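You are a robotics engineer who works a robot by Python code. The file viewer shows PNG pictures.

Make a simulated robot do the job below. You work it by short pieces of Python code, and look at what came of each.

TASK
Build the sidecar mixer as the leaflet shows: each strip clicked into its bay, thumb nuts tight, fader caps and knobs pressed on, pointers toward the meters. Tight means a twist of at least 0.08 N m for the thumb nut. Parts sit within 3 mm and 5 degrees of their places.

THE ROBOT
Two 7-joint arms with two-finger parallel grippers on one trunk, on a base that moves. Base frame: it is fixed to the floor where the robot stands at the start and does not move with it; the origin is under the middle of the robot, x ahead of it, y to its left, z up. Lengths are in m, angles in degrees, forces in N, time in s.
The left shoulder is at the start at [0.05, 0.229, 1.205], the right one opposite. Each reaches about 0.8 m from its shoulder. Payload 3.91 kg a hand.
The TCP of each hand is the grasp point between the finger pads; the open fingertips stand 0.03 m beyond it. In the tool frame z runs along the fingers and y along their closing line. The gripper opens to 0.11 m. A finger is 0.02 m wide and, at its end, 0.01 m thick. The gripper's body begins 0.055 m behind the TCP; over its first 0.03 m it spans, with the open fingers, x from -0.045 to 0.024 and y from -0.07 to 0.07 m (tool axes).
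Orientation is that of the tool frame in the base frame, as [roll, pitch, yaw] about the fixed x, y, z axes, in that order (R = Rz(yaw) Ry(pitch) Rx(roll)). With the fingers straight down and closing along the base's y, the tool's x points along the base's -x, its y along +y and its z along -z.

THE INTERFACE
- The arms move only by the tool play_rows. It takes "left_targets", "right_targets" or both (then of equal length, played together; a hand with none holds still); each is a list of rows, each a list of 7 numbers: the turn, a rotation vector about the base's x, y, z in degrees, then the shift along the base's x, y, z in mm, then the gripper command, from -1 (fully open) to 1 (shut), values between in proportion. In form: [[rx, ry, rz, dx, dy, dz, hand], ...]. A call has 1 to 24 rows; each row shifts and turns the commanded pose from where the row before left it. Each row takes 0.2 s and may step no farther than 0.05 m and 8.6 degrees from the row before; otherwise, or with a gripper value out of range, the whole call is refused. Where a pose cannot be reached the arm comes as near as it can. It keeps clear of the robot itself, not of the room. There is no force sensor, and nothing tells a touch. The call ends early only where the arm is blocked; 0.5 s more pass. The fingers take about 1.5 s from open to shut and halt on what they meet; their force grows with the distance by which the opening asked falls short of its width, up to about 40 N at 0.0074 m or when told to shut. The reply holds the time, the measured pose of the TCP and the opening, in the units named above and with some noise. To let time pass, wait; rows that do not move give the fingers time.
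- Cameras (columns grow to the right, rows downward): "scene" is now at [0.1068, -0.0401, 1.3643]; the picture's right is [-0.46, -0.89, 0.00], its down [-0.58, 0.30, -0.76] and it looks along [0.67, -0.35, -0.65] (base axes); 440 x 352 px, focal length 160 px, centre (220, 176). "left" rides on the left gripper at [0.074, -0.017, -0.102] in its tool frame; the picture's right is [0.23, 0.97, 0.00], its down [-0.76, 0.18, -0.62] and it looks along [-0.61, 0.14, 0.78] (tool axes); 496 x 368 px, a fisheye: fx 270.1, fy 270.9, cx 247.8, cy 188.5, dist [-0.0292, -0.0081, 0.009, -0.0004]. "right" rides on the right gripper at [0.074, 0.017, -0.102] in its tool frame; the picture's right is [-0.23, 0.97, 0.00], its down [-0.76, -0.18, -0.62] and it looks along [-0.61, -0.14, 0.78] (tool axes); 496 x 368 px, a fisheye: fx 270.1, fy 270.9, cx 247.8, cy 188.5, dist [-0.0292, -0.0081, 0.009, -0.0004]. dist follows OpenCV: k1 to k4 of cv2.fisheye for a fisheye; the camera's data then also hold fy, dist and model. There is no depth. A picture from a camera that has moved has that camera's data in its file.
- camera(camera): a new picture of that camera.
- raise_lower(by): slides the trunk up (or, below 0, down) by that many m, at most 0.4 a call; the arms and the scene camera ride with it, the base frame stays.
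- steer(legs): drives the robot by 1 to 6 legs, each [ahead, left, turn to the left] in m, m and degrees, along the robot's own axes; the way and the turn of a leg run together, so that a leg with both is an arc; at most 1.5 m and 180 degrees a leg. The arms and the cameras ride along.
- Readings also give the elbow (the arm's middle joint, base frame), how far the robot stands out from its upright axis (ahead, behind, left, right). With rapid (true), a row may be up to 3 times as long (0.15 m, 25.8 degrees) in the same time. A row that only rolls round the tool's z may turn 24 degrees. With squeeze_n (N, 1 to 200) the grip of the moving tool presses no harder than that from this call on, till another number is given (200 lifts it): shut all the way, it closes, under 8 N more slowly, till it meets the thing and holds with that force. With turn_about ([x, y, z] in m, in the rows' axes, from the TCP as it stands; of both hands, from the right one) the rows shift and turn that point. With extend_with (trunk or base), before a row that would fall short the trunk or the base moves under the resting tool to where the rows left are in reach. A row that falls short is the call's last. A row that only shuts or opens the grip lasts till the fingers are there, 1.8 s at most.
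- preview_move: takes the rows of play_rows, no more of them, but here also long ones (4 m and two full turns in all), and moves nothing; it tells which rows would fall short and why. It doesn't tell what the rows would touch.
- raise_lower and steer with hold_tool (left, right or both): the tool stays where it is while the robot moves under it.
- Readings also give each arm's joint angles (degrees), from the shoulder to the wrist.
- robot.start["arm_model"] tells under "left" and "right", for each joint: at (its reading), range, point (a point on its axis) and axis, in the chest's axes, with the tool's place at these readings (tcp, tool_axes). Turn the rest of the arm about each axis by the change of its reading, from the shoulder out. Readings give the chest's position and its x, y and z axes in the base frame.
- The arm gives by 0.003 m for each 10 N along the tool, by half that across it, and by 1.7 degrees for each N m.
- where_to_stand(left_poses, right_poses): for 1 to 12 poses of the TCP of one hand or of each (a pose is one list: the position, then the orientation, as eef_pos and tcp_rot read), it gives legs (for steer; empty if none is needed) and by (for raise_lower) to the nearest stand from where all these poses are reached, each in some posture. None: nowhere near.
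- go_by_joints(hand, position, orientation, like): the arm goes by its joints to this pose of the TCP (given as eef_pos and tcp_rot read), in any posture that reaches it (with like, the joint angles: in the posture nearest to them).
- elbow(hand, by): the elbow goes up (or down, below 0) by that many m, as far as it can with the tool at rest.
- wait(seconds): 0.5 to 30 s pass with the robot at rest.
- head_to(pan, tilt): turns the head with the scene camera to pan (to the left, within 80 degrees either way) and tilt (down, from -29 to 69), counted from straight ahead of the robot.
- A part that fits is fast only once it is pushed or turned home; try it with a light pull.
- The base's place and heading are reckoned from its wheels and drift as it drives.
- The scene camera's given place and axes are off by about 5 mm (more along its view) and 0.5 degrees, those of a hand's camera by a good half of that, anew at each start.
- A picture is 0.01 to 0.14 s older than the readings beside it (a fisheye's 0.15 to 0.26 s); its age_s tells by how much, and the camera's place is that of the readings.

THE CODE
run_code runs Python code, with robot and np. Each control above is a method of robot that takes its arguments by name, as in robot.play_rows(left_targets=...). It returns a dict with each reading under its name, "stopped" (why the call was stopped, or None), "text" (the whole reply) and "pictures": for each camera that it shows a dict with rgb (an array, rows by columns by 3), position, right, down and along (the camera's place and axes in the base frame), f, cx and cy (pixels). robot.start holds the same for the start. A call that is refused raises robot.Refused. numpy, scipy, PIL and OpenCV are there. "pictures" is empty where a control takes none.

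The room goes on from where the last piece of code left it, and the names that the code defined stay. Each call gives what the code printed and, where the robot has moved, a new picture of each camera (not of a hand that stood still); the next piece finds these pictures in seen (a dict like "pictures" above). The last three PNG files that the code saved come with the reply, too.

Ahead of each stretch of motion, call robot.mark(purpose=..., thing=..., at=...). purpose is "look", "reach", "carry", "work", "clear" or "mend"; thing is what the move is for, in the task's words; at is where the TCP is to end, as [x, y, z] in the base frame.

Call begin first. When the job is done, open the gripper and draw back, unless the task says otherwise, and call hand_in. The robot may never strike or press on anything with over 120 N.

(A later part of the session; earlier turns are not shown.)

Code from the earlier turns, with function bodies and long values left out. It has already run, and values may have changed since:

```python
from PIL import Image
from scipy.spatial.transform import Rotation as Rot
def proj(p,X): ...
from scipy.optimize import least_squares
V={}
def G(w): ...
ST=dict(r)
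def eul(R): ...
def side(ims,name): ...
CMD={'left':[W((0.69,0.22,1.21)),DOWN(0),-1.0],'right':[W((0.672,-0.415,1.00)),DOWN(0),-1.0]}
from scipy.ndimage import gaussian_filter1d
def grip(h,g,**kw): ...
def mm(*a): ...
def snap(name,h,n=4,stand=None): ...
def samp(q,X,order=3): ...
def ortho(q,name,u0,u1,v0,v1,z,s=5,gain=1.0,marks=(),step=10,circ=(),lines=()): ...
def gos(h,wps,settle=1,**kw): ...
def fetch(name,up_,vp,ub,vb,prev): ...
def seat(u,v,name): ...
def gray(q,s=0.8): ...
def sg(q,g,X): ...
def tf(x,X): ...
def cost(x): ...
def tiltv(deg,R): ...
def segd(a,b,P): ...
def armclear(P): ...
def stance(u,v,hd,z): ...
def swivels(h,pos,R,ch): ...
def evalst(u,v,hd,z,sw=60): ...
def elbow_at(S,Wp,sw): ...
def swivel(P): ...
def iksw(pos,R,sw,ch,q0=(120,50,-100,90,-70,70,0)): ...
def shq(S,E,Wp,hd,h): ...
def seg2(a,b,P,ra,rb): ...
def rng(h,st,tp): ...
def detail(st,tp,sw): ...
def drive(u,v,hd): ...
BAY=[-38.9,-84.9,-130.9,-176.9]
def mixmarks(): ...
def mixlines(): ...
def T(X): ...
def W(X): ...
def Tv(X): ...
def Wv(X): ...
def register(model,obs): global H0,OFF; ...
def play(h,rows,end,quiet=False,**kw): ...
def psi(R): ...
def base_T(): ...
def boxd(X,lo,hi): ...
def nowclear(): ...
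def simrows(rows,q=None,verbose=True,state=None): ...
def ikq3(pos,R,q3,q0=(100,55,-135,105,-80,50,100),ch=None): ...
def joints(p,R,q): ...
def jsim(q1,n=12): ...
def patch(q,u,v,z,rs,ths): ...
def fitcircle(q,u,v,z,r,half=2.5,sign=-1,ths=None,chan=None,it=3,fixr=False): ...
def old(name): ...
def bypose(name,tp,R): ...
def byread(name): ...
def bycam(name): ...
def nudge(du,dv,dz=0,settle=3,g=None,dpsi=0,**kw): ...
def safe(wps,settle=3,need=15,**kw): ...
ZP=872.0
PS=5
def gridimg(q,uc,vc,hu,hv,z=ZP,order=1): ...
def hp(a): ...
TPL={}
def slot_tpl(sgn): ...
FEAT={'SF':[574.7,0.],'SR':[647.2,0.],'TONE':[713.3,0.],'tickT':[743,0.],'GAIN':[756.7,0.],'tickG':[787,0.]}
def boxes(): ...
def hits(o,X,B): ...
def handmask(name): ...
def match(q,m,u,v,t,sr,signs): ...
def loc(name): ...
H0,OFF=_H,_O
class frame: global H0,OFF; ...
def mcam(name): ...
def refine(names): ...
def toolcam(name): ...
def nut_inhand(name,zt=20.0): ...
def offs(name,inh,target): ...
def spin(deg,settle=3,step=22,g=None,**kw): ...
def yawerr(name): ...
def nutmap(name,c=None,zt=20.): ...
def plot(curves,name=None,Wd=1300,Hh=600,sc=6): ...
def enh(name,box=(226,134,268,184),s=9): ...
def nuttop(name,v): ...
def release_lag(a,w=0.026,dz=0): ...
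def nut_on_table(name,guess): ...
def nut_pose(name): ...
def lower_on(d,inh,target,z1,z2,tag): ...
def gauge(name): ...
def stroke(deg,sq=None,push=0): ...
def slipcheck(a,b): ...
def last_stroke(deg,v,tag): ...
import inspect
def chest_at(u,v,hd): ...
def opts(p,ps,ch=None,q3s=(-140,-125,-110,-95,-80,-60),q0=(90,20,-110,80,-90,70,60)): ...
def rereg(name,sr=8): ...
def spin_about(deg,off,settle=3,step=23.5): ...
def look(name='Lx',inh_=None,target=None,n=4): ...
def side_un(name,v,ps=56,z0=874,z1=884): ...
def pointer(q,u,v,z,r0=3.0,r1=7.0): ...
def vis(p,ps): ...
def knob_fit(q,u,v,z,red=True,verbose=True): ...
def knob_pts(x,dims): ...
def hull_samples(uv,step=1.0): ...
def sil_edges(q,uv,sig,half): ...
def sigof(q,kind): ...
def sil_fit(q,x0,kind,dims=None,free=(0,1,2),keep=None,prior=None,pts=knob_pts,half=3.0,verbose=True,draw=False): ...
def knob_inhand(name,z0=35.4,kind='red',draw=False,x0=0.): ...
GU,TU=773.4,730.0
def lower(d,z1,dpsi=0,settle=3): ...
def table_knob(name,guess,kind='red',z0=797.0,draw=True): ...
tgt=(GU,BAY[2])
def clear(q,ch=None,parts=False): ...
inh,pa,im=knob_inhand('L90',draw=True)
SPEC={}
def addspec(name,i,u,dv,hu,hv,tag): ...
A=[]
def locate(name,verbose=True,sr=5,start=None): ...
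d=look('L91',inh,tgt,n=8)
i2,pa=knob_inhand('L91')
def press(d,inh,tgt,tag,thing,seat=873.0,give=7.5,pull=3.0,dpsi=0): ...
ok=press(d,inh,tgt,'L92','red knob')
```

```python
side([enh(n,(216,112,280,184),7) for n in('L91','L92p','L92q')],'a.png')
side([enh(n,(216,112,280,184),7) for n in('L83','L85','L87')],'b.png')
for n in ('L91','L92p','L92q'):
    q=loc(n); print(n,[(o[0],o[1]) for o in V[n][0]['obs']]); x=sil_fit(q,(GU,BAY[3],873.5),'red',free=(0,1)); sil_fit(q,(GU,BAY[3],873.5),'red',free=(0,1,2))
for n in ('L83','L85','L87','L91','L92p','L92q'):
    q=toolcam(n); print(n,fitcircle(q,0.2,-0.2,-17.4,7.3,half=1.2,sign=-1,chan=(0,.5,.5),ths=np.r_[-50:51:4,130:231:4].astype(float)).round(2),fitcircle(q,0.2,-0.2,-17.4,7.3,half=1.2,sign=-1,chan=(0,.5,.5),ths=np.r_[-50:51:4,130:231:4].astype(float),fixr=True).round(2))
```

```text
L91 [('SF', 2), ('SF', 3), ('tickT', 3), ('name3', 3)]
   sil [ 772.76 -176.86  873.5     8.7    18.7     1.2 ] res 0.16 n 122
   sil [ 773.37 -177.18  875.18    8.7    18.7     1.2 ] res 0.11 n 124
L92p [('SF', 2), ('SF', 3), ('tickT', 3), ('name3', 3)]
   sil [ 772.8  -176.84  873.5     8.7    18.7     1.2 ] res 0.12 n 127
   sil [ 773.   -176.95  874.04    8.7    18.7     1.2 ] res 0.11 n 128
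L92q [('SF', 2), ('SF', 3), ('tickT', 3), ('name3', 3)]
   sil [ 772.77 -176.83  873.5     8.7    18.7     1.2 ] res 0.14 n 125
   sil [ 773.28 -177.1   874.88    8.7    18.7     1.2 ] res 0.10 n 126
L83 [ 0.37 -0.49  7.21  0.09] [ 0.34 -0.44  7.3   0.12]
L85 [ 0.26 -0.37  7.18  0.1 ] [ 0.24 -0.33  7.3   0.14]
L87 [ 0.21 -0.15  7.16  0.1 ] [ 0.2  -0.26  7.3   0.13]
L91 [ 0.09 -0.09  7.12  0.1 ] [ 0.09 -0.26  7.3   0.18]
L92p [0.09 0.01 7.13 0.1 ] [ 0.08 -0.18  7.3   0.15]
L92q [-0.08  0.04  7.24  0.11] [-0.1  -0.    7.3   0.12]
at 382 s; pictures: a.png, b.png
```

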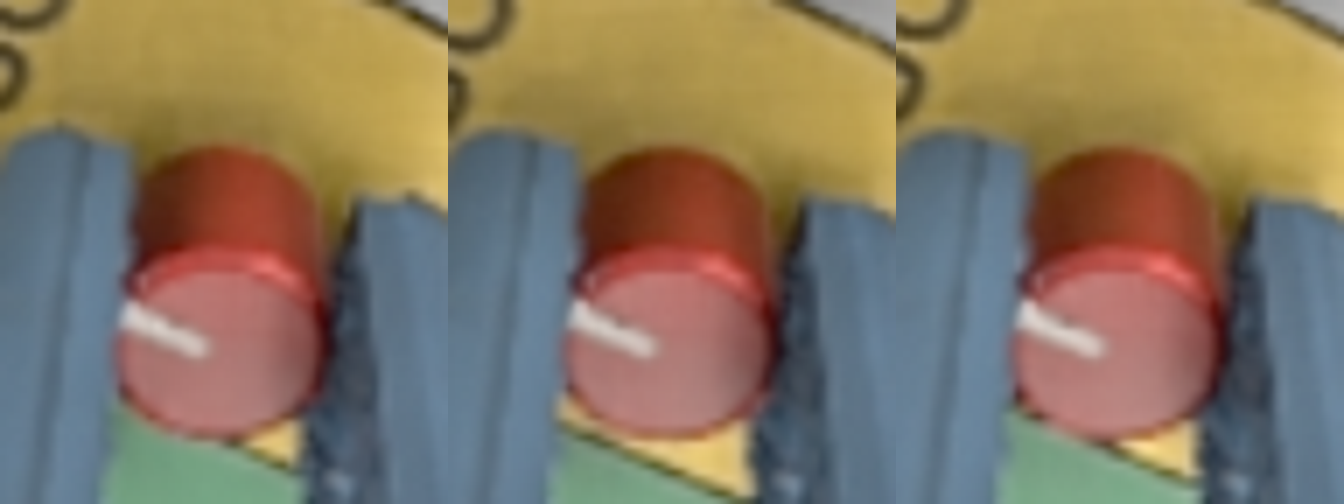

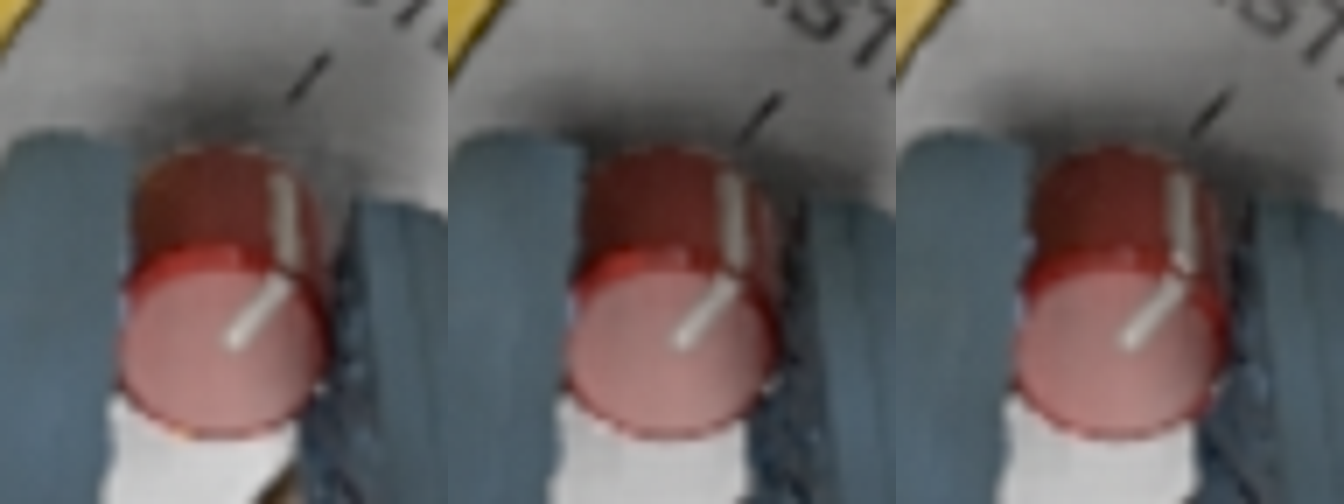

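```python
robot.mark(purpose='mend',thing='red knob',at=W(mm(*tgt,908)).tolist())
nudge(0,-0.3,-10.5,settle=3); a=look('L93',inh,tgt,n=8)
nudge(0,0,-4.5,settle=3); a=look('L94',inh,tgt,n=8)
side([enh(n,(216,112,280,184),7) for n in('L92p','L93','L94')],'a.png')
```

```text
left cmd [ 773.3 -132.9  903.7] psi -75.0 err [-0.6 -0.3  7.3] rot [-0.3  0.2  0. ] open 0.0167 t 383.6 q [94, 44, -114, 96, -89, 68, 18] sw 17 cl 12
L93 n 4 rms 0.11 tcp [ 774.19 -130.58  908.93] vs cmd [0.86 2.34 5.22] rot vs cmd [-0.23  0.38  0.15]
   offset to target [ -0.34  -0.07 873.53]
left cmd [ 773.3 -132.9  899.2] psi -75.0 err [-0.7 -0.8 11.3] rot [-0.2 -0.1  0.1] open 0.0164 t 384.5 q [94, 44, -114, 96, -89, 68, 18] sw 17 cl 12
L94 n 4 rms 0.09 tcp [ 774.06 -131.09  908.47] vs cmd [0.73 1.84 9.25] rot vs cmd [-0.16  0.04  0.24]
   offset to target [ -0.42   0.39 873.07]
at 385 s; pictures: scene, left, a.png
```

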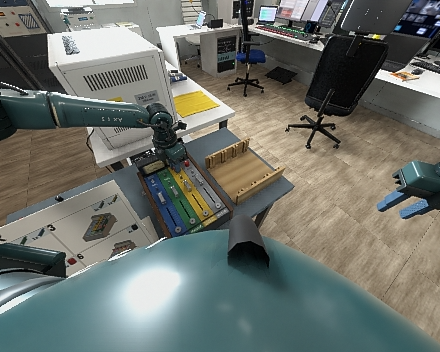

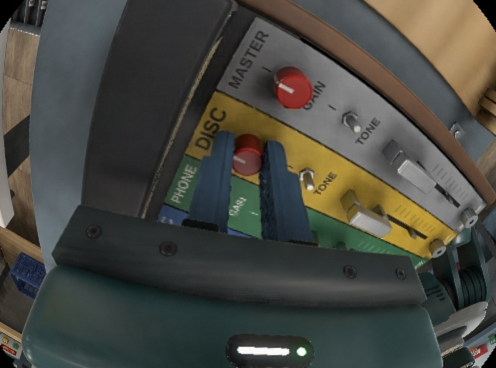

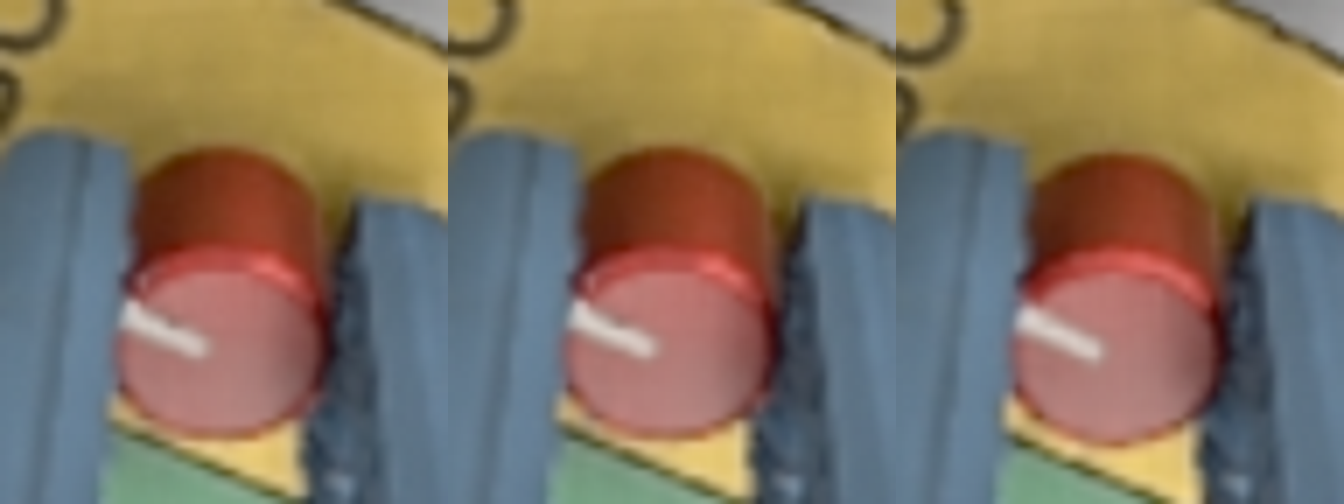

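```python
z0=a[2]
for k,dz in enumerate((11.8,1.3,1.3)):
    nudge(0,0,dz,settle=3); a=look('L95_%d'%k,inh,tgt,n=8)
    if a[2]>z0+1.2: break
```

```text
left cmd [ 773.3 -132.9  911. ] psi -75.0 err [-0.5 -0.7 -0. ] rot [0.1 0.4 0. ] open 0.0164 t 385.8 q [94, 44, -114, 96, -89, 69, 18] sw 17 cl 11
L95_0 n 4 rms 0.07 tcp [ 774.17 -130.93  908.61] vs cmd [ 0.84  1.99 -2.4 ] rot vs cmd [0.12 0.46 0.23]
   offset to target [ -0.27   0.06 873.22]
left cmd [ 773.3 -132.9  912.3] psi -75.0 err [-0.5 -0.3 -0.5] rot [-0.2  0.3  0. ] open 0.0164 t 386.7 q [94, 44, -114, 96, -89, 69, 18] sw 17 cl 12
L95_1 n 4 rms 0.10 tcp [ 774.09 -130.64  910.87] vs cmd [ 0.76  2.28 -1.45] rot vs cmd [-0.13  0.34  0.18]
   offset to target [ -0.26  -0.08 875.47]
at 387 s; pictures: scene
```

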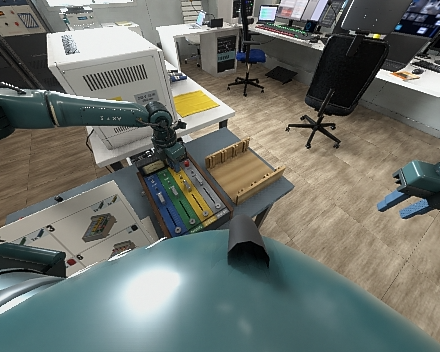

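```python
nudge(0,0,-10.3,settle=3); a=look('L96',inh,tgt,n=6)
nudge(0,0,7.5,settle=2)
g=1.0; p,R=CMD['left'][:2]
play('left',[[0,0,0,0,0,0,g]]*2+[[0,0,0,0,0,2,g]]*3+[[0,0,0,0,0,0,g]]*3,[p+[0,0,0.006],R,g],squeeze_n=3)
a=look('L97',inh,tgt,n=8)
side([enh(n,(216,112,280,184),7) for n in('L96','L97')],'a.png')
```

```text
left cmd [ 773.3 -132.9  902. ] psi -75.0 err [-1.4 -0.3  8.4] rot [-0.3  0.2  0. ] open 0.0164 t 388.0 q [94, 44, -114, 96, -89, 68, 18] sw 17 cl 13
L96 n 4 rms 0.10 tcp [ 774.16 -130.9   908.21] vs cmd [0.83 2.03 6.2 ] rot vs cmd [-0.22  0.31  0.21]
   offset to target [ -0.35   0.24 872.82]
left cmd [ 773.3 -132.9  909.5] psi -75.0 err [-1.4 -0.1  1.2] rot [-0.3  0.2  0. ] open 0.0164 t 388.9 q [94, 44, -114, 96, -89, 69, 18] sw 17 cl 12
left cmd [ 773.3 -132.9  915.5] psi -75.0 err [-1.3 -0.5 -0.3] rot [-0.   0.5  0. ] open 0.0175 t 390.6 q [94, 45, -113, 96, -89, 69, 18] sw 16 cl 12
L97 n 4 rms 0.07 tcp [ 774.33 -130.7   913.29] vs cmd [ 1.    2.22 -2.22] rot vs cmd [0.   0.57 0.13]
   offset to target [ -0.37  -0.1  877.89]
at 391 s; pictures: scene, a.png
```

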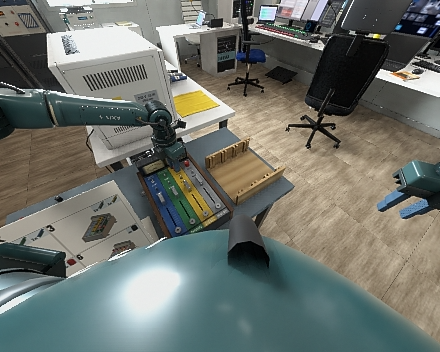

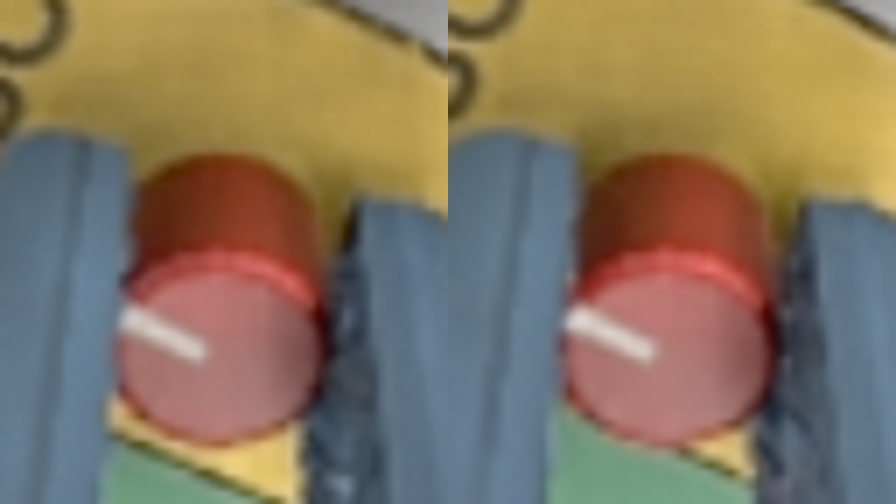

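```python
q=loc('L96'); print(T(q['position'])*1e3)
a1=ortho(q,None,705,812,-200,-105,ZP,s=7,step=10,marks=[(u+0,v+dv) for v in BAY for u,dv in FEAT.values()],circ=[(GU,BAY[2],8.7),(GU,BAY[3],8.7)])
a2=ortho(q,None,705,812,-200,-105,885.7,s=7,step=10,circ=[(TU,v,2.5) for v in BAY])
side([a1,a2],'a.png')
for n in ('L70','L82','L88s','L90','L91','L93','L96','L97'):
    q=loc(n); out=[]
    for u in (GU,TU):
        for i,v in enumerate(BAY):
            uv=proj(q,W(mm(u,v,885.7))); m=handmask(n)
            if not(10<uv[0]<486 and 10<uv[1]<358) or m[int(uv[1]),int(uv[0])] or (u==GU and i>=2 and n>='L90') or (u==GU and i==3 and n>='L82'): continue
            cc=fitcircle(q,u,v,885.7,2.3,half=1.5,sign=-1,it=4); out.append('%s%d (%.2f,%.2f r%.1f e%.2f)'%('g' if u==GU else 't',i+1,cc[0]-u,cc[1]-v,cc[2],cc[3]))
    print(n,(T(q['position'])*1e3).round(),' '.join(out))
```

```text
[ 810.58453382 -200.00789655 1012.78282754]
L70 [ 665. -261. 1093.] g1 (-0.01,-0.88 r2.4 e0.22) g4 (0.39,-0.31 r1.4 e0.11) t1 (0.98,-1.91 r1.9 e0.10) t2 (0.25,-0.45 r2.3 e0.15) t3 (-0.39,-0.03 r1.5 e0.20) t4 (-0.12,-0.35 r1.6 e0.14)
L82 [ 840. -133. 1030.] g1 (-0.43,-0.38 r2.2 e0.17) g2 (-0.32,-0.39 r2.0 e0.06) g3 (-0.10,-0.00 r1.8 e0.04) t1 (0.03,-0.03 r1.7 e0.08) t2 (0.33,-0.32 r1.9 e0.12) t3 (0.50,-0.02 r1.8 e0.11)
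L88s [ 837. -131. 1048.] g1 (-0.36,-0.07 r1.9 e0.13) g2 (-0.33,-0.29 r2.0 e0.06) g3 (-0.20,0.00 r1.9 e0.05) t1 (0.27,-0.14 r2.0 e0.09) t2 (-0.01,-0.24 r1.9 e0.05) t3 (0.25,0.14 r1.8 e0.07)
L90 [ 809. -201. 1032.] t3 (0.27,-0.02 r1.9 e0.12) t4 (0.01,0.16 r1.9 e0.11)
L91 [ 810. -201. 1019.] t3 (0.04,0.13 r1.9 e0.09) t4 (0.06,0.03 r1.9 e0.05)
L93 [ 811. -200. 1013.] t3 (0.39,0.17 r1.8 e0.06) t4 (-0.08,0.06 r2.0 e0.08)
L96 [ 811. -200. 1013.] t3 (0.28,0.17 r2.0 e0.08) t4 (-0.03,0.19 r1.9 e0.06)
L97 [ 811. -200. 1017.] t3 (0.05,0.14 r1.8 e0.17) t4 (-0.07,0.12 r1.8 e0.06)
at 391 s; pictures: a.png
```

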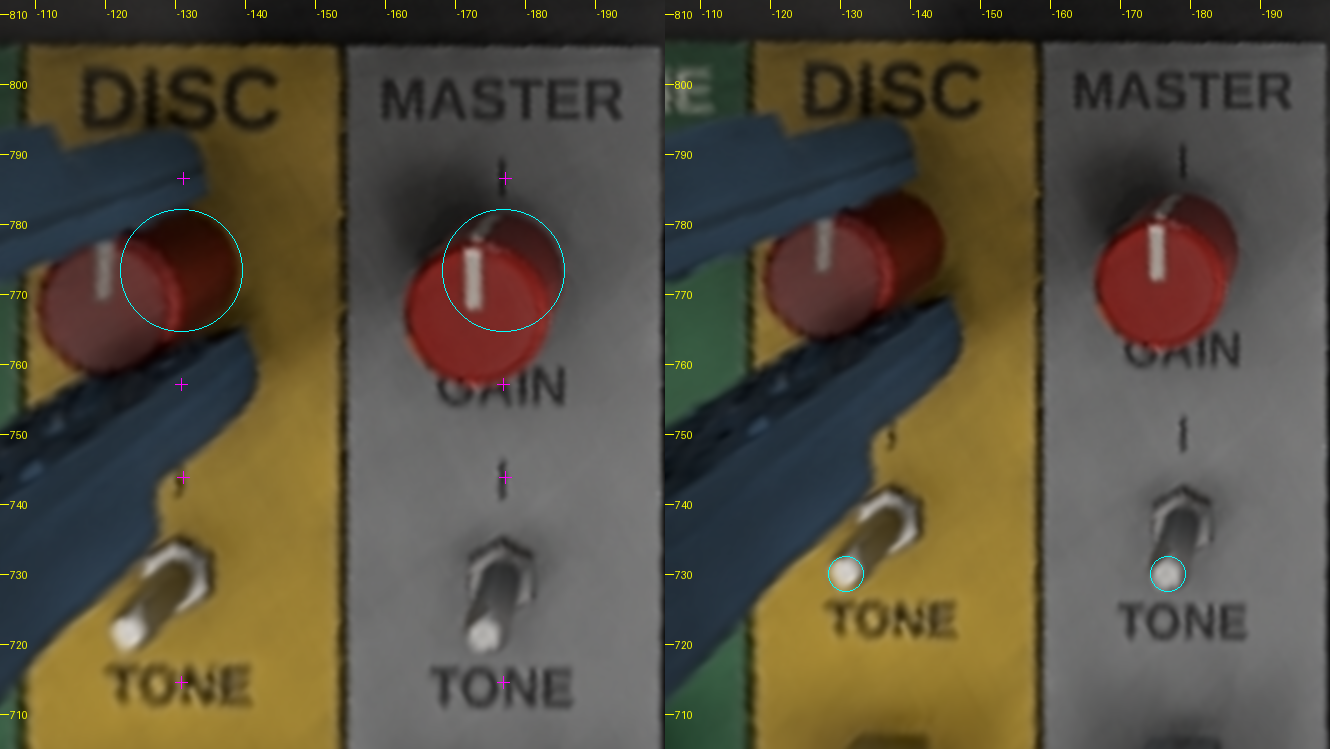

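```python
def topfit(n,u,v,z,ths=None,r=7.25):
    q=loc(n); C=T(q['position'])*1e3
    cc=fitcircle(q,u,v,z,r,half=1.6,sign=-1,chan=(.4,.3,.3),ths=ths,it=4); d=C[:2]-cc[:2]; e=np.array([u,v])-cc[:2]; s=(e@d)/(d@d)
    return 'c(%.2f,%.2f) r%.2f e%.2f -> z %.2f side %.2f'%(cc[0],cc[1],cc[2],cc[3],z+s*(C[2]-z),np.cross(np.r_[d,0],np.r_[e,0])[2]/np.linalg.norm(d))
def ptr_ends(n,u,v,z):
    q=loc(n); S=np.arange(-3,11,0.05); Tt=np.arange(-3,3.01,0.05); P=np.stack(np.meshgrid(u+S,v+Tt,indexing='ij'),-1); X=np.concatenate([P,np.full(P.shape[:2]+(1,),z)],-1)
    b=samp(q,W(X.reshape(-1,3)/1e3).reshape(X.shape))[...,1:].mean(-1); mid=b[(S>2.5)&(S<6)].mean(0); lo=np.median(np.r_[mid[:10],mid[-10:]]); w=np.clip((mid-lo)/(mid.max()-lo)-.3,0,None); t=(w*Tt).sum()/w.sum()
    pr=b[:,np.abs(Tt-t)<0.6].mean(1); g=gaussian_filter1d(pr,8,order=1); s0=S[np.argmax(g[:140])]
    return np.array([u+s0,v+t]),T(q['position'])*1e3
print('g4 knob')
L=[]
for n in ('L88s','L90','L91','L93','L96','L97'):
    p_,C=ptr_ends(n,773.15,BAY[3],892.5); L.append((np.r_[p_,892.5],C)); print(n,topfit(n,773.15,BAY[3]+.1,892),p_.round(2))
for n in ('L84','L85','L86','L87'):
    p_,C=ptr_ends(n,773.15,BAY[3],892.5); print(n,topfit(n,773.15,BAY[3]+.1,892,ths=23+np.r_[-50:51:4,130:231:4].astype(float)),p_.round(2),C.round())
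print('g3 knob')
for n in ('L92p','L93','L94','L95_0','L96'):
    p_,C=ptr_ends(n,773.15,BAY[2],892.5); print(n,topfit(n,773.15,BAY[2]+.1,891,ths=-75+np.r_[-50:51:4,130:231:4].astype(float)),p_.round(2),C.round())
```

```text
g4 knob
L88s c(773.48,-176.53) r7.35 e0.07 -> z 891.15 side -0.03 [ 774.4  -176.71]
L90 c(773.24,-176.79) r7.59 e0.10 -> z 891.80 side -0.06 [ 774.   -176.69]
L91 c(773.45,-176.82) r7.65 e0.12 -> z 891.24 side -0.15 [ 774.15 -176.68]
L93 c(773.55,-176.83) r7.73 e0.10 -> z 891.01 side -0.18 [ 774.05 -176.64]
L96 c(773.44,-176.66) r7.58 e0.10 -> z 891.51 side -0.27 [ 774.05 -176.62]
L97 c(773.56,-177.03) r7.80 e0.10 -> z 890.67 side -0.03 [ 774.05 -176.69]
L84 c(774.23,-176.62) r7.22 e0.08 -> z 890.48 side 0.48 [ 775.25 -176.47] [ 838. -132. 1012.]
L85 c(774.15,-176.60) r7.15 e0.11 -> z 890.56 side 0.42 [ 775.2  -176.45] [ 838. -131. 1012.]
L86 c(773.45,-176.65) r7.21 e0.11 -> z 891.48 side 0.05 [ 774.7  -176.73] [ 838. -132. 1013.]
L87 c(773.45,-176.60) r7.17 e0.11 -> z 891.45 side 0.00 [ 774.7  -176.69] [ 838. -132. 1013.]
g3 knob
L92p c(773.40,-130.22) r7.16 e0.08 -> z 891.62 side -0.49 [ 774.6  -130.84] [ 810. -200. 1014.]
L93 c(773.98,-130.44) r7.15 e0.09 -> z 890.90 side -0.90 [ 775.2  -131.03] [ 811. -200. 1013.]
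L94 c(773.89,-130.89) r7.22 e0.14 -> z 890.34 side -0.61 [ 775.25 -131.55] [ 810. -200. 1013.]
L95_0 c(773.86,-130.53) r7.30 e0.13 -> z 890.85 side -0.75 [ 775.2  -131.27] [ 811. -201. 1013.]
L96 c(773.90,-130.95) r7.27 e0.12 -> z 890.25 side -0.59 [ 775.35 -131.54] [ 811. -200. 1013.]
at 391 s; pictures: none, as the robot has not moved
```

```python
GU=773.2
nudge(-0.9,0,0,dpsi=1.5,settle=1,squeeze_n=30)
nudge(0,0,-11.0,settle=3); a=look('L98',inh,(GU,BAY[2]),n=8)
ths=-73.5+np.r_[-50:51:4,130:231:4].astype(float)
print(topfit('L98',773.15,BAY[2]+.1,891,ths=ths)); knob_inhand('L98')
```

```text
left cmd [ 772.4 -132.9  915.5] psi -73.5 err [-0.1 -1.4  0.8] rot [-0.   0.4 -0.3] open 0.0166 t 391.1 q [94, 45, -113, 96, -89, 69, 19] sw 16 cl 12
left cmd [ 772.4 -132.9  904.5] psi -73.5 err [-0.7 -0.7  6.2] rot [-0.4  0.2 -0.1] open 0.0166 t 392.4 q [93, 44, -113, 96, -89, 68, 20] sw 16 cl 12
L98 n 4 rms 0.09 tcp [ 773.8  -130.76  908.97] vs cmd [1.37 2.17 4.45] rot vs cmd [-0.33  0.3   0.  ]
   offset to target [ -0.21   0.17 873.57]
c(773.33,-130.49) r7.34 e0.12 -> z 891.29 side -0.31
   sil [ -2.13  -0.18 -35.4    8.7   18.7    1.2 ] res 0.37 n 63
   pointer in hand [52.3 70.9]
at 392 s; pictures: scene, left
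```

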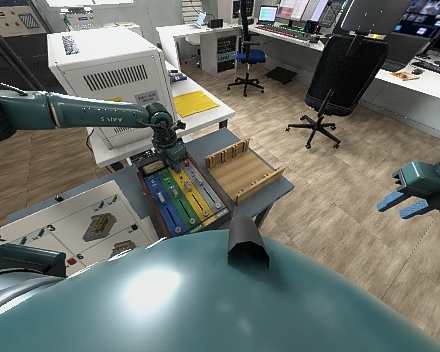

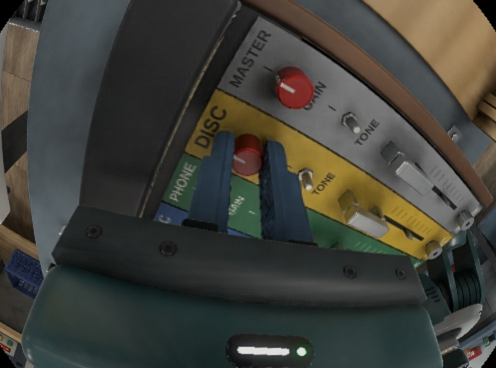

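```python
def weakpull(tag,up,inh,tgt):
    nudge(0,0,up,settle=1,quiet=True)
    g=1.0; p,R=CMD['left'][:2]
    play('left',[[0,0,0,0,0,0,g]]*2+[[0,0,0,0,0,2,g]]*3+[[0,0,0,0,0,0,g]]*3,[p+[0,0,0.006],R,g],squeeze_n=3)
    return look(tag,inh,tgt,n=8)
a=weakpull('L99',5.5,inh,(GU,BAY[2]))
print(topfit('L99',773.15,BAY[2]+.1,891,ths=ths),topfit('L99',773.15,BAY[2]+.1,896,ths=ths))
side([enh(n,(216,112,280,184),7) for n in('L98','L99')],'a.png')
```

```text
left cmd [ 772.4 -132.9  916. ] psi -73.5 err [ 0.5  0.1 -1.7] rot [-0.2 -0.1 -0.4] open 0.0173 t 394.8 q [96, 44, -115, 97, -88, 69, 20] sw 17 cl 12
L99 n 4 rms 0.11 tcp [ 774.   -130.71  914.44] vs cmd [ 1.57  2.22 -1.57] rot vs cmd [-0.15  0.09 -0.21]
   offset to target [ -0.53   0.01 879.05]
c(773.52,-131.69) r5.55 e0.14 -> z 889.42 side 0.11 c(773.69,-130.17) r7.25 e0.10 -> z 896.47 side -0.77
at 395 s; pictures: scene, left, a.png
```

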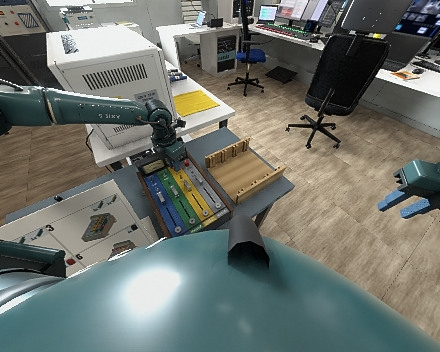

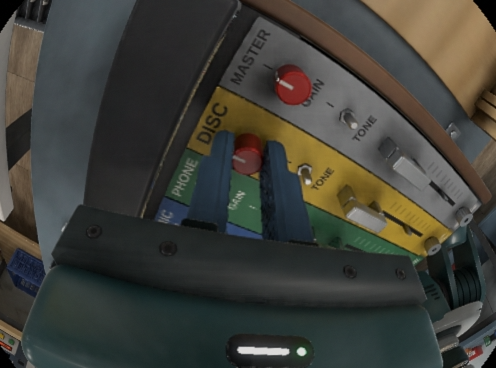

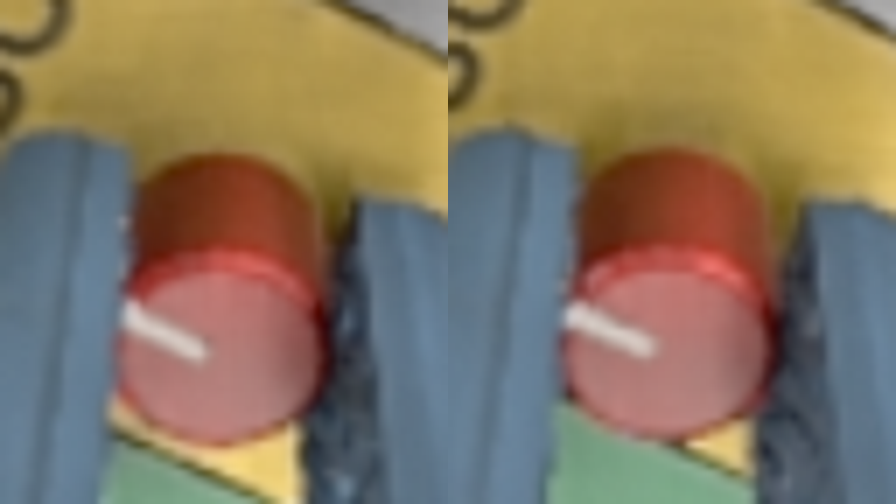

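```python
tgt=(GU,BAY[2])
nudge(0,0,0.01,settle=0,squeeze_n=30,quiet=True)
p=T(CMD['left'][0])*1e3
gos('left',[(mm(p[0]-0.5,p[1],p[2]+22),None,None)],v=8,settle=3)
look('L100',n=8); inh,pa,im=knob_inhand('L100',draw=True); d=offs('L100',inh,tgt); print(d,'pointer',pa+psi(V['L100'][0]['loc'][1]))
side([im,enh('L100',(216,95,280,184),7)],'a.png')
```

```text
left cmd [ 771.9 -132.9  938. ] psi -73.5 err [-0.2 -0.8 -0.8] rot [-0.2 -0.1 -0.4] open 0.0166 t 396.8 q [98, 45, -114, 98, -87, 71, 20] sw 16 cl 13
L100 n 8 rms 0.14 tcp [ 772.83 -130.87  935.97] vs cmd [ 0.9   2.06 -2.05] rot vs cmd [-0.05  0.18 -0.16]
   sil [  0.04  -0.06 -35.4    8.7   18.7    1.2 ] res 0.14 n 62
   pointer in hand [72.5 73.5]
[  0.52867677   0.0537955  900.57353499] pointer -0.6729016640617829
at 397 s; pictures: scene, left, a.png
```

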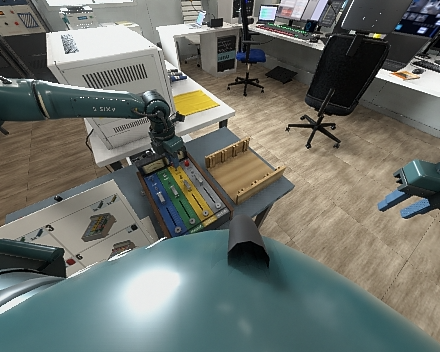

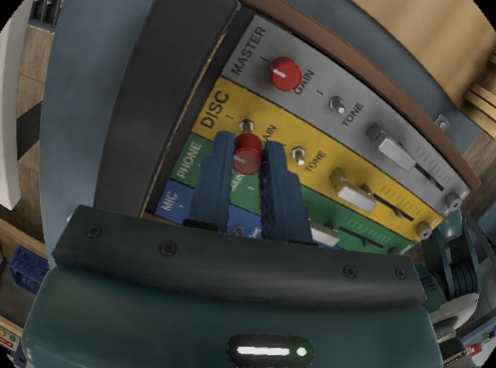

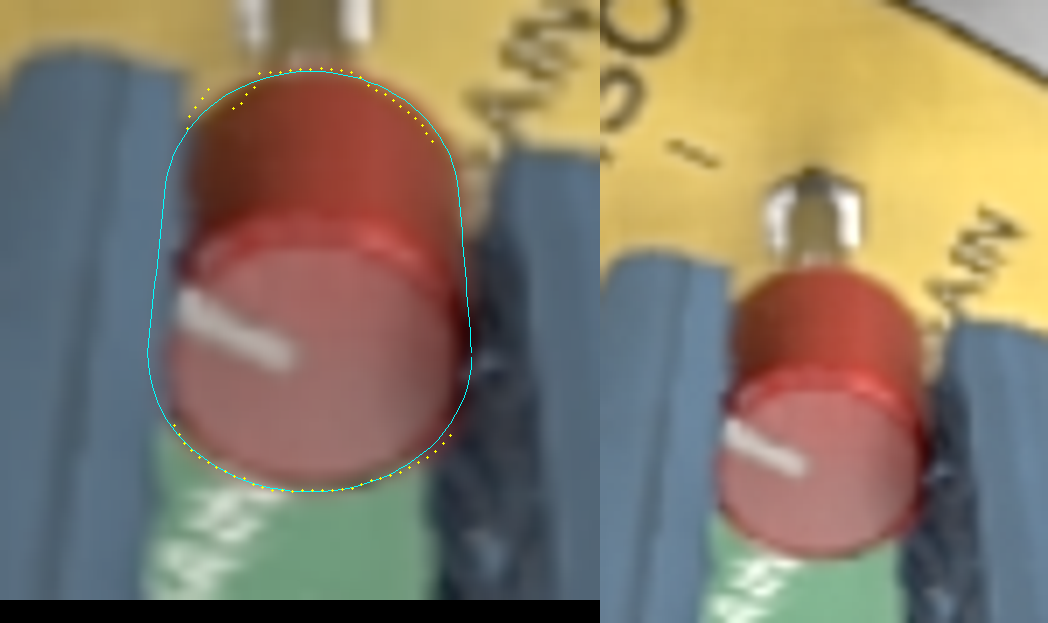

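```python
lower(np.array([0.15,0,d[2]]),880.5,dpsi=1.0)
ths=-72.5+np.r_[-50:51:4,130:231:4].astype(float)
d=look('L101',inh,tgt,n=8); print(topfit('L101',773.15,BAY[2]+.1,d[2]+18,ths=ths))
assert d[2]<882.5
nudge(0.5*d[0],0.5*d[1],867.5-d[2],settle=3); a=look('L102',inh,tgt,n=8); print(topfit('L102',773.15,BAY[2]+.1,891,ths=ths))
```

```text
left cmd [ 772.1 -132.9  917.9] psi -72.5 err [ 0.3 -0.8  1.6] rot [-0.1 -0.  -0.3] open 0.0166 t 398.7 q [96, 44, -114, 97, -88, 69, 21] sw 17 cl 12
L101 n 5 rms 0.10 tcp [ 773.46 -130.88  917.05] vs cmd [ 1.38  2.04 -0.9 ] rot vs cmd [-0.08  0.2  -0.17]
   offset to target [ -0.09   0.09 881.65]
c(773.42,-130.95) r7.16 e0.09 -> z 899.24 side -0.16
left cmd [ 772.  -132.9  903.8] psi -72.5 err [-0.8 -0.7  7.2] rot [-0.3 -0.1 -0.4] open 0.0166 t 400.0 q [94, 44, -114, 96, -89, 68, 21] sw 17 cl 13
L102 n 4 rms 0.08 tcp [ 773.41 -130.73  909.25] vs cmd [1.38 2.15 5.45] rot vs cmd [-0.25 -0.   -0.26]
   offset to target [ -0.16   0.05 873.85]
c(773.19,-130.45) r7.16 e0.10 -> z 891.45 side -0.20
at 400 s; pictures: scene, left
```

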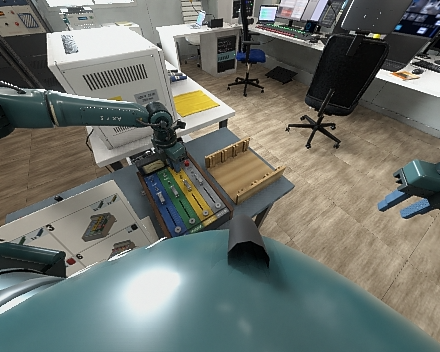

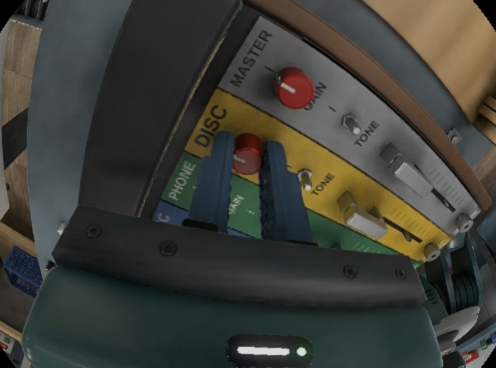

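```python
nudge(0,0,-2.0,settle=3); a=look('L103',inh,tgt,n=8); print(topfit('L103',773.15,BAY[2]+.1,891,ths=ths))
a=weakpull('L104',8.0,inh,tgt)
print(topfit('L104',773.15,BAY[2]+.1,891,ths=ths),topfit('L104',773.15,BAY[2]+.1,896,ths=ths))
side([enh(n,(216,112,280,184),7) for n in('L102','L103','L104')],'a.png')
```

```text
left cmd [ 772.  -132.9  901.8] psi -72.5 err [-0.9 -0.8  9.2] rot [-0.3 -0.2 -0.4] open 0.0166 t 400.9 q [94, 44, -114, 96, -89, 68, 21] sw 17 cl 13
L103 n 4 rms 0.10 tcp [ 773.37 -130.83  909.38] vs cmd [1.34 2.05 7.58] rot vs cmd [-0.22 -0.07 -0.2 ]
   offset to target [ -0.17   0.13 873.98]
c(773.09,-130.48) r7.17 e0.10 -> z 891.49 side -0.10
left cmd [ 772.  -132.9  915.8] psi -72.5 err [-2.3 -0.3  1.7] rot [ 0.1  0.1 -0.3] open 0.0174 t 403.3 q [95, 44, -114, 97, -88, 69, 21] sw 17 cl 14
L104 n 4 rms 0.10 tcp [ 773.3  -131.02  915.21] vs cmd [ 1.26  1.86 -0.59] rot vs cmd [ 0.11  0.23 -0.17]
   offset to target [  0.1    0.12 879.81]
c(771.81,-128.72) r8.56 e0.07 -> z 894.91 side 0.13 c(773.03,-130.27) r7.17 e0.12 -> z 896.81 side -0.16
at 403 s; pictures: scene, left, a.png
```

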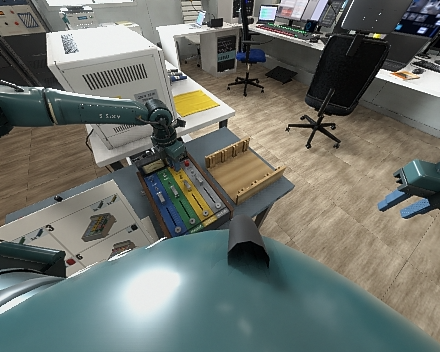

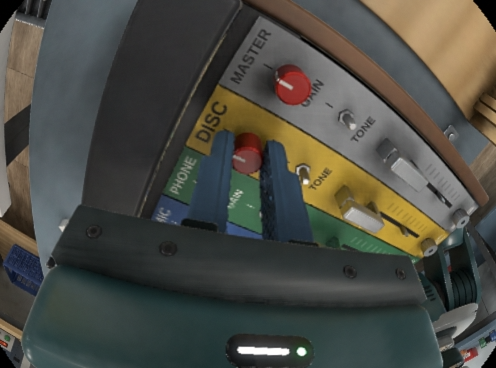

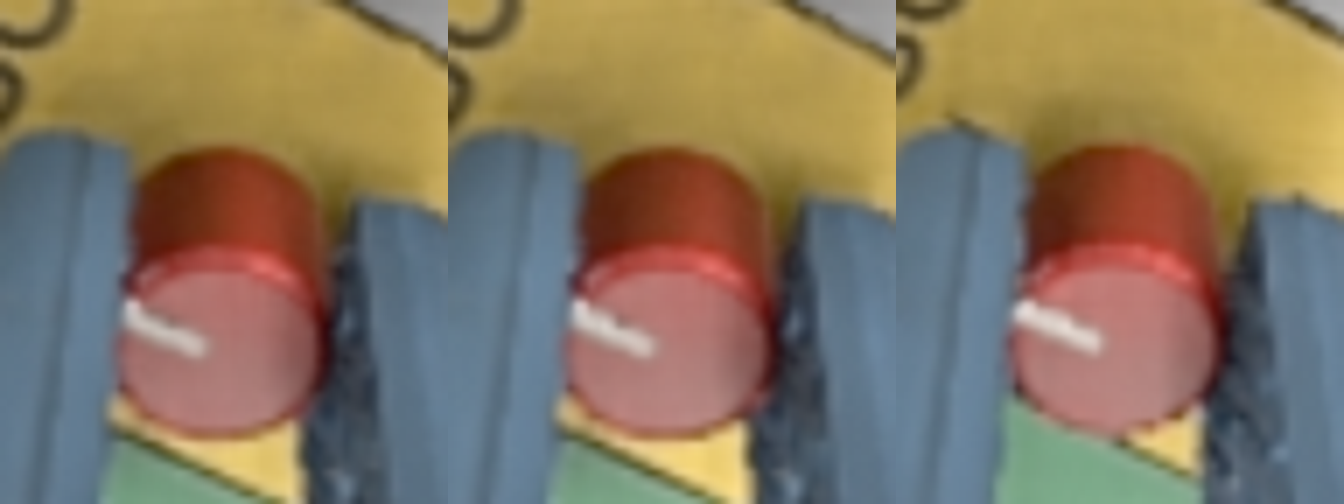

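```python
nudge(0,0,0.01,settle=1,squeeze_n=30,quiet=True)
nudge(0,0,-13.5,settle=3); a=look('L105',inh,tgt,n=8); print(topfit('L105',773.15,BAY[2]+.1,891,ths=ths))
nudge(0,0,7.3,settle=1)
for k in range(3):
    play('left',[[0,0,0,0,0,0,1.0]]*3,CMD['left'],squeeze_n=2)
a=look('L106',inh,tgt,n=8); print(topfit('L106',773.15,BAY[2]+.1,891,ths=ths))
p,R=CMD['left'][:2]
play('left',[[0,0,0,0,0,1.5,1.0]]*4+[[0,0,0,0,0,0,1.0]]*3,[p+[0,0,0.006],R,1.0])
a=look('L107',inh,tgt,n=8)
side([enh(n,(216,112,280,184),7) for n in('L105','L106','L107')],'a.png')
```

```text
left cmd [ 772.  -132.9  902.3] psi -72.5 err [-0.5 -0.2  9.1] rot [ 0.1 -0.1 -0.3] open 0.0169 t 405.1 q [94, 44, -114, 96, -89, 69, 21] sw 17 cl 13
L105 n 4 rms 0.06 tcp [ 773.19 -130.96  910.02] vs cmd [1.15 1.92 7.71] rot vs cmd [ 0.15  0.   -0.14]
   offset to target [  0.06   0.02 874.62]
c(773.18,-130.40) r7.08 e0.10 -> z 891.52 side -0.22
left cmd [ 772.  -132.9  909.6] psi -72.5 err [-0.4 -0.3  1.9] rot [ 0.2  0.1 -0.3] open 0.0169 t 405.8 q [94, 44, -114, 96, -89, 69, 21] sw 17 cl 13
left cmd [ 772.  -132.9  909.6] psi -72.5 err [-0.4 -0.3  1.9] rot [ 0.1  0.  -0.3] open 0.0173 t 406.5 q [94, 44, -114, 96, -89, 69, 21] sw 17 cl 13
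left cmd [ 772.  -132.9  909.6] psi -72.5 err [-0.4 -0.3  1.9] rot [ 0.1  0.  -0.3] open 0.0173 t 407.2 q [94, 44, -114, 96, -89, 69, 21] sw 17 cl 13
left cmd [ 772.  -132.9  909.6] psi -72.5 err [-0.4 -0.3  1.9] rot [ 0.1  0.  -0.3] open 0.0173 t 407.9 q [94, 44, -114, 96, -89, 69, 21] sw 17 cl 13
L106 n 4 rms 0.08 tcp [ 773.36 -131.1   909.94] vs cmd [1.32 1.78 0.33] rot vs cmd [ 0.13  0.11 -0.16]
   offset to target [ -0.04   0.18 874.54]
c(773.17,-130.57) r7.09 e0.12 -> z 891.30 side -0.13
left cmd [ 772.  -132.9  915.6] psi -72.5 err [-1.6  0.4  0.8] rot [ 0.1  0.  -0.3] open 0.0173 t 409.4 q [95, 44, -114, 97, -89, 69, 21] sw 17 cl 13
L107 n 4 rms 0.08 tcp [ 773.29 -130.6   914.44] vs cmd [ 1.26  2.28 -1.16] rot vs cmd [ 0.12  0.12 -0.18]
   offset to target [  0.03  -0.32 879.04]
at 409 s; pictures: scene, a.png
```

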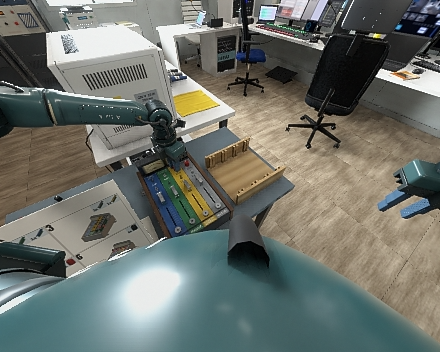

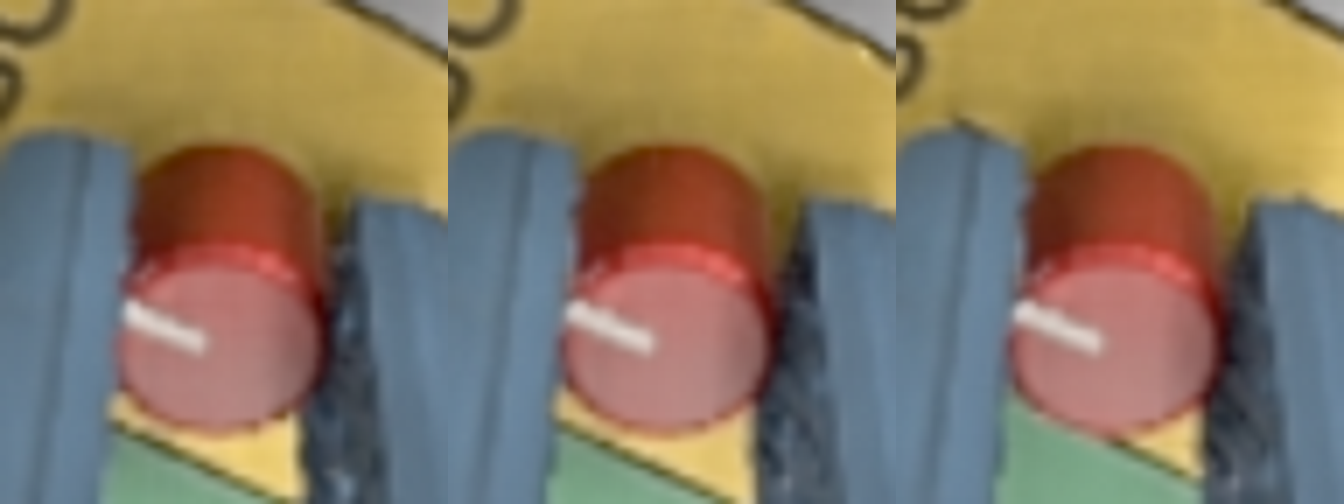

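```python
play('left',[[0,0,0,0,0,0,1.0]]*2,CMD['left'],squeeze_n=30,quiet=True)
nudge(0,0,-12.8,settle=3); a=look('L108',inh,tgt,n=8); print(topfit('L108',773.15,BAY[2]+.1,891,ths=ths))
nudge(0,0,7.0,settle=1)
grip('left',G(0.022))
play('left',[[0,0,0,0,0,0,G(0.022)]]*1,CMD['left'],quiet=True)
a=look('L109',inh,tgt,n=8); print(topfit('L109',773.15,BAY[2]+.1,891,ths=ths))
grip('left',1.0,squeeze_n=1.5)
play('left',[[0,0,0,0,0,0,1.0]]*3,CMD['left'])
snap('L110','left',6)
p,R=CMD['left'][:2]
play('left',[[0,0,0,0,0,1.75,1.0]]*4+[[0,0,0,0,0,0,1.0]]*3,[p+[0,0,0.007],R,1.0])
a=look('L111',inh,tgt,n=8)
side([enh(n,(216,112,280,184),7) for n in('L108','L109','L110','L111')],'a.png')
```

```text
left cmd [ 772.  -132.9  902.8] psi -72.5 err [-0.2 -0.7  8.3] rot [ 0.1 -0.2 -0.3] open 0.0167 t 411.2 q [95, 44, -116, 96, -88, 68, 21] sw 18 cl 13
L108 n 4 rms 0.09 tcp [ 773.37 -130.89  910.02] vs cmd [1.33 1.99 7.21] rot vs cmd [ 0.08 -0.09 -0.12]
   offset to target [ -0.17  -0.   874.62]
c(773.34,-130.37) r7.11 e0.09 -> z 891.45 side -0.37
left cmd [ 772.  -132.9  909.8] psi -72.5 err [ 0.1 -0.7  1.4] rot [-0.1  0.1 -0.4] open 0.0167 t 411.9 q [96, 44, -116, 96, -88, 68, 21] sw 18 cl 12
left cmd [ 772.  -132.9  909.8] psi -72.5 err [-1.5  1.4  0.6] rot [-0.1  0.1 -0.4] open 0.0218 t 412.6 q [95, 44, -116, 97, -88, 68, 21] sw 18 cl 10
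L109 n 5 rms 0.09 tcp [ 773.65 -129.81  908.29] vs cmd [ 1.61  3.07 -1.52] rot vs cmd [-0.11  0.15 -0.2 ]
   offset to target [ -0.3   -0.96 872.89]
c(773.26,-130.40) r7.25 e0.09 -> z 891.45 side -0.30
left cmd [ 772.  -132.9  909.8] psi -72.5 err [-1.7  1.3  0.9] rot [-0.1  0.1 -0.4] open 0.0172 t 414.2 q [95, 44, -116, 97, -88, 68, 21] sw 18 cl 13
left cmd [ 772.  -132.9  909.8] psi -72.5 err [-1.7  1.3  0.9] rot [-0.1  0.1 -0.4] open 0.0172 t 414.9 q [95, 44, -116, 97, -88, 68, 21] sw 18 cl 13
left cmd [ 772.  -132.9  916.8] psi -72.5 err [-0.8 -0.1  0.5] rot [-0.   0.1 -0.4] open 0.0173 t 416.4 q [96, 44, -115, 97, -88, 68, 20] sw 18 cl 13
L111 n 5 rms 0.11 tcp [ 773.49 -129.98  915.11] vs cmd [ 1.45  2.9  -1.7 ] rot vs cmd [-0.02  0.35 -0.22]
   offset to target [ -0.02  -0.85 879.71]
at 416 s; pictures: scene, a.png
```

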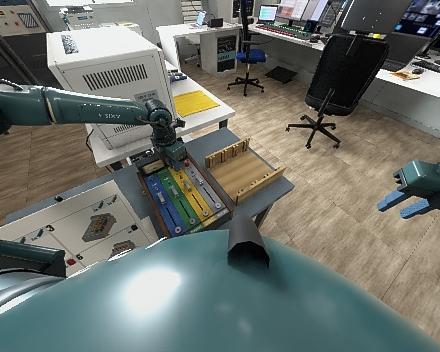

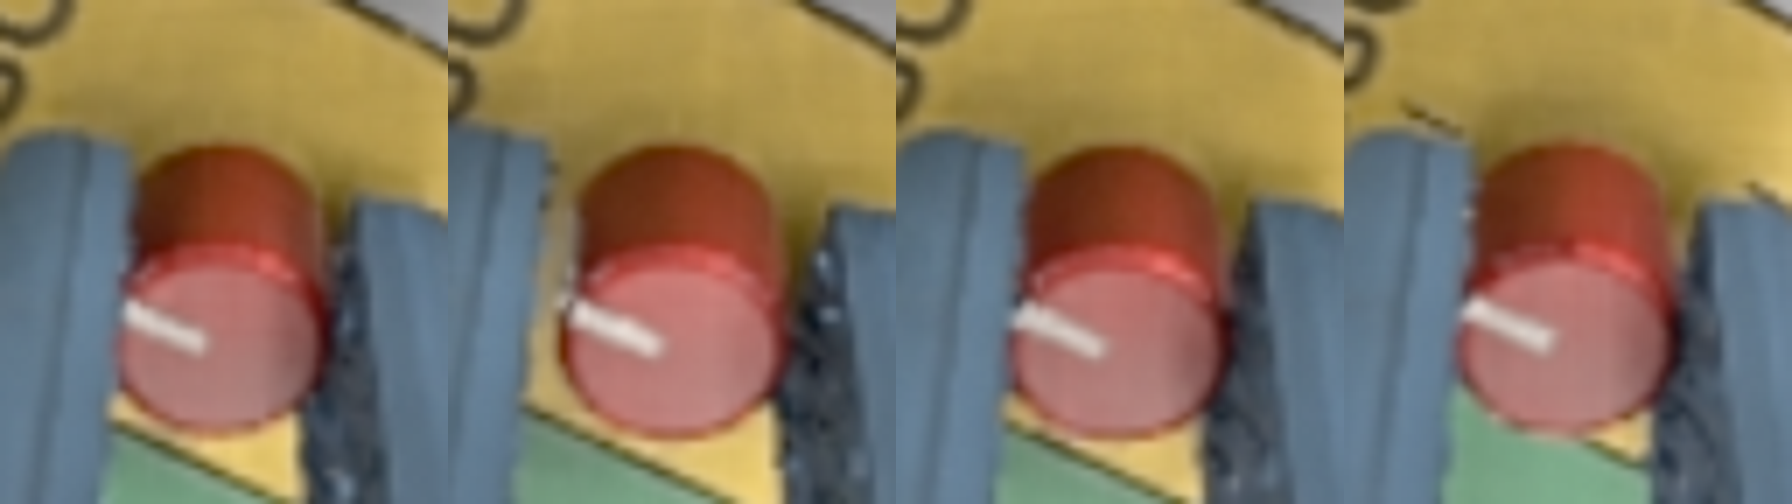

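```python
grip('left',G(0.0225),squeeze_n=30)
play('left',[[0,0,0,0,0,0,G(0.0225)]]*2,CMD['left'],quiet=True)
a=look('L112',inh,tgt,n=8)
for z in (891,893,895,897): print(z,topfit('L112',773.15,BAY[2]+.1,z,ths=ths))
side([enh(n,(216,112,280,184),7) for n in('L109','L111','L112')],'a.png')
```

```text
left cmd [ 772.  -132.9  916.8] psi -72.5 err [-0.9 -0.3  0.6] rot [-0.   0.1 -0.4] open 0.0222 t 417.0 q [96, 44, -115, 97, -88, 68, 20] sw 18 cl 11
L112 n 5 rms 0.14 tcp [ 773.59 -130.12  915.69] vs cmd [ 1.56  2.76 -1.12] rot vs cmd [-0.04  0.22 -0.28]
   offset to target [ -0.21  -0.7  880.29]
891 c(773.26,-130.17) r7.38 e0.12 -> z 891.81 side -0.41
893 c(773.88,-131.22) r7.26 e0.11 -> z 891.81 side -0.42
895 c(774.03,-130.79) r8.59 e0.16 -> z 894.31 side -0.77
897 c(773.98,-131.70) r8.11 e0.13 -> z 895.08 side -0.27
at 418 s; pictures: scene, left, a.png
```

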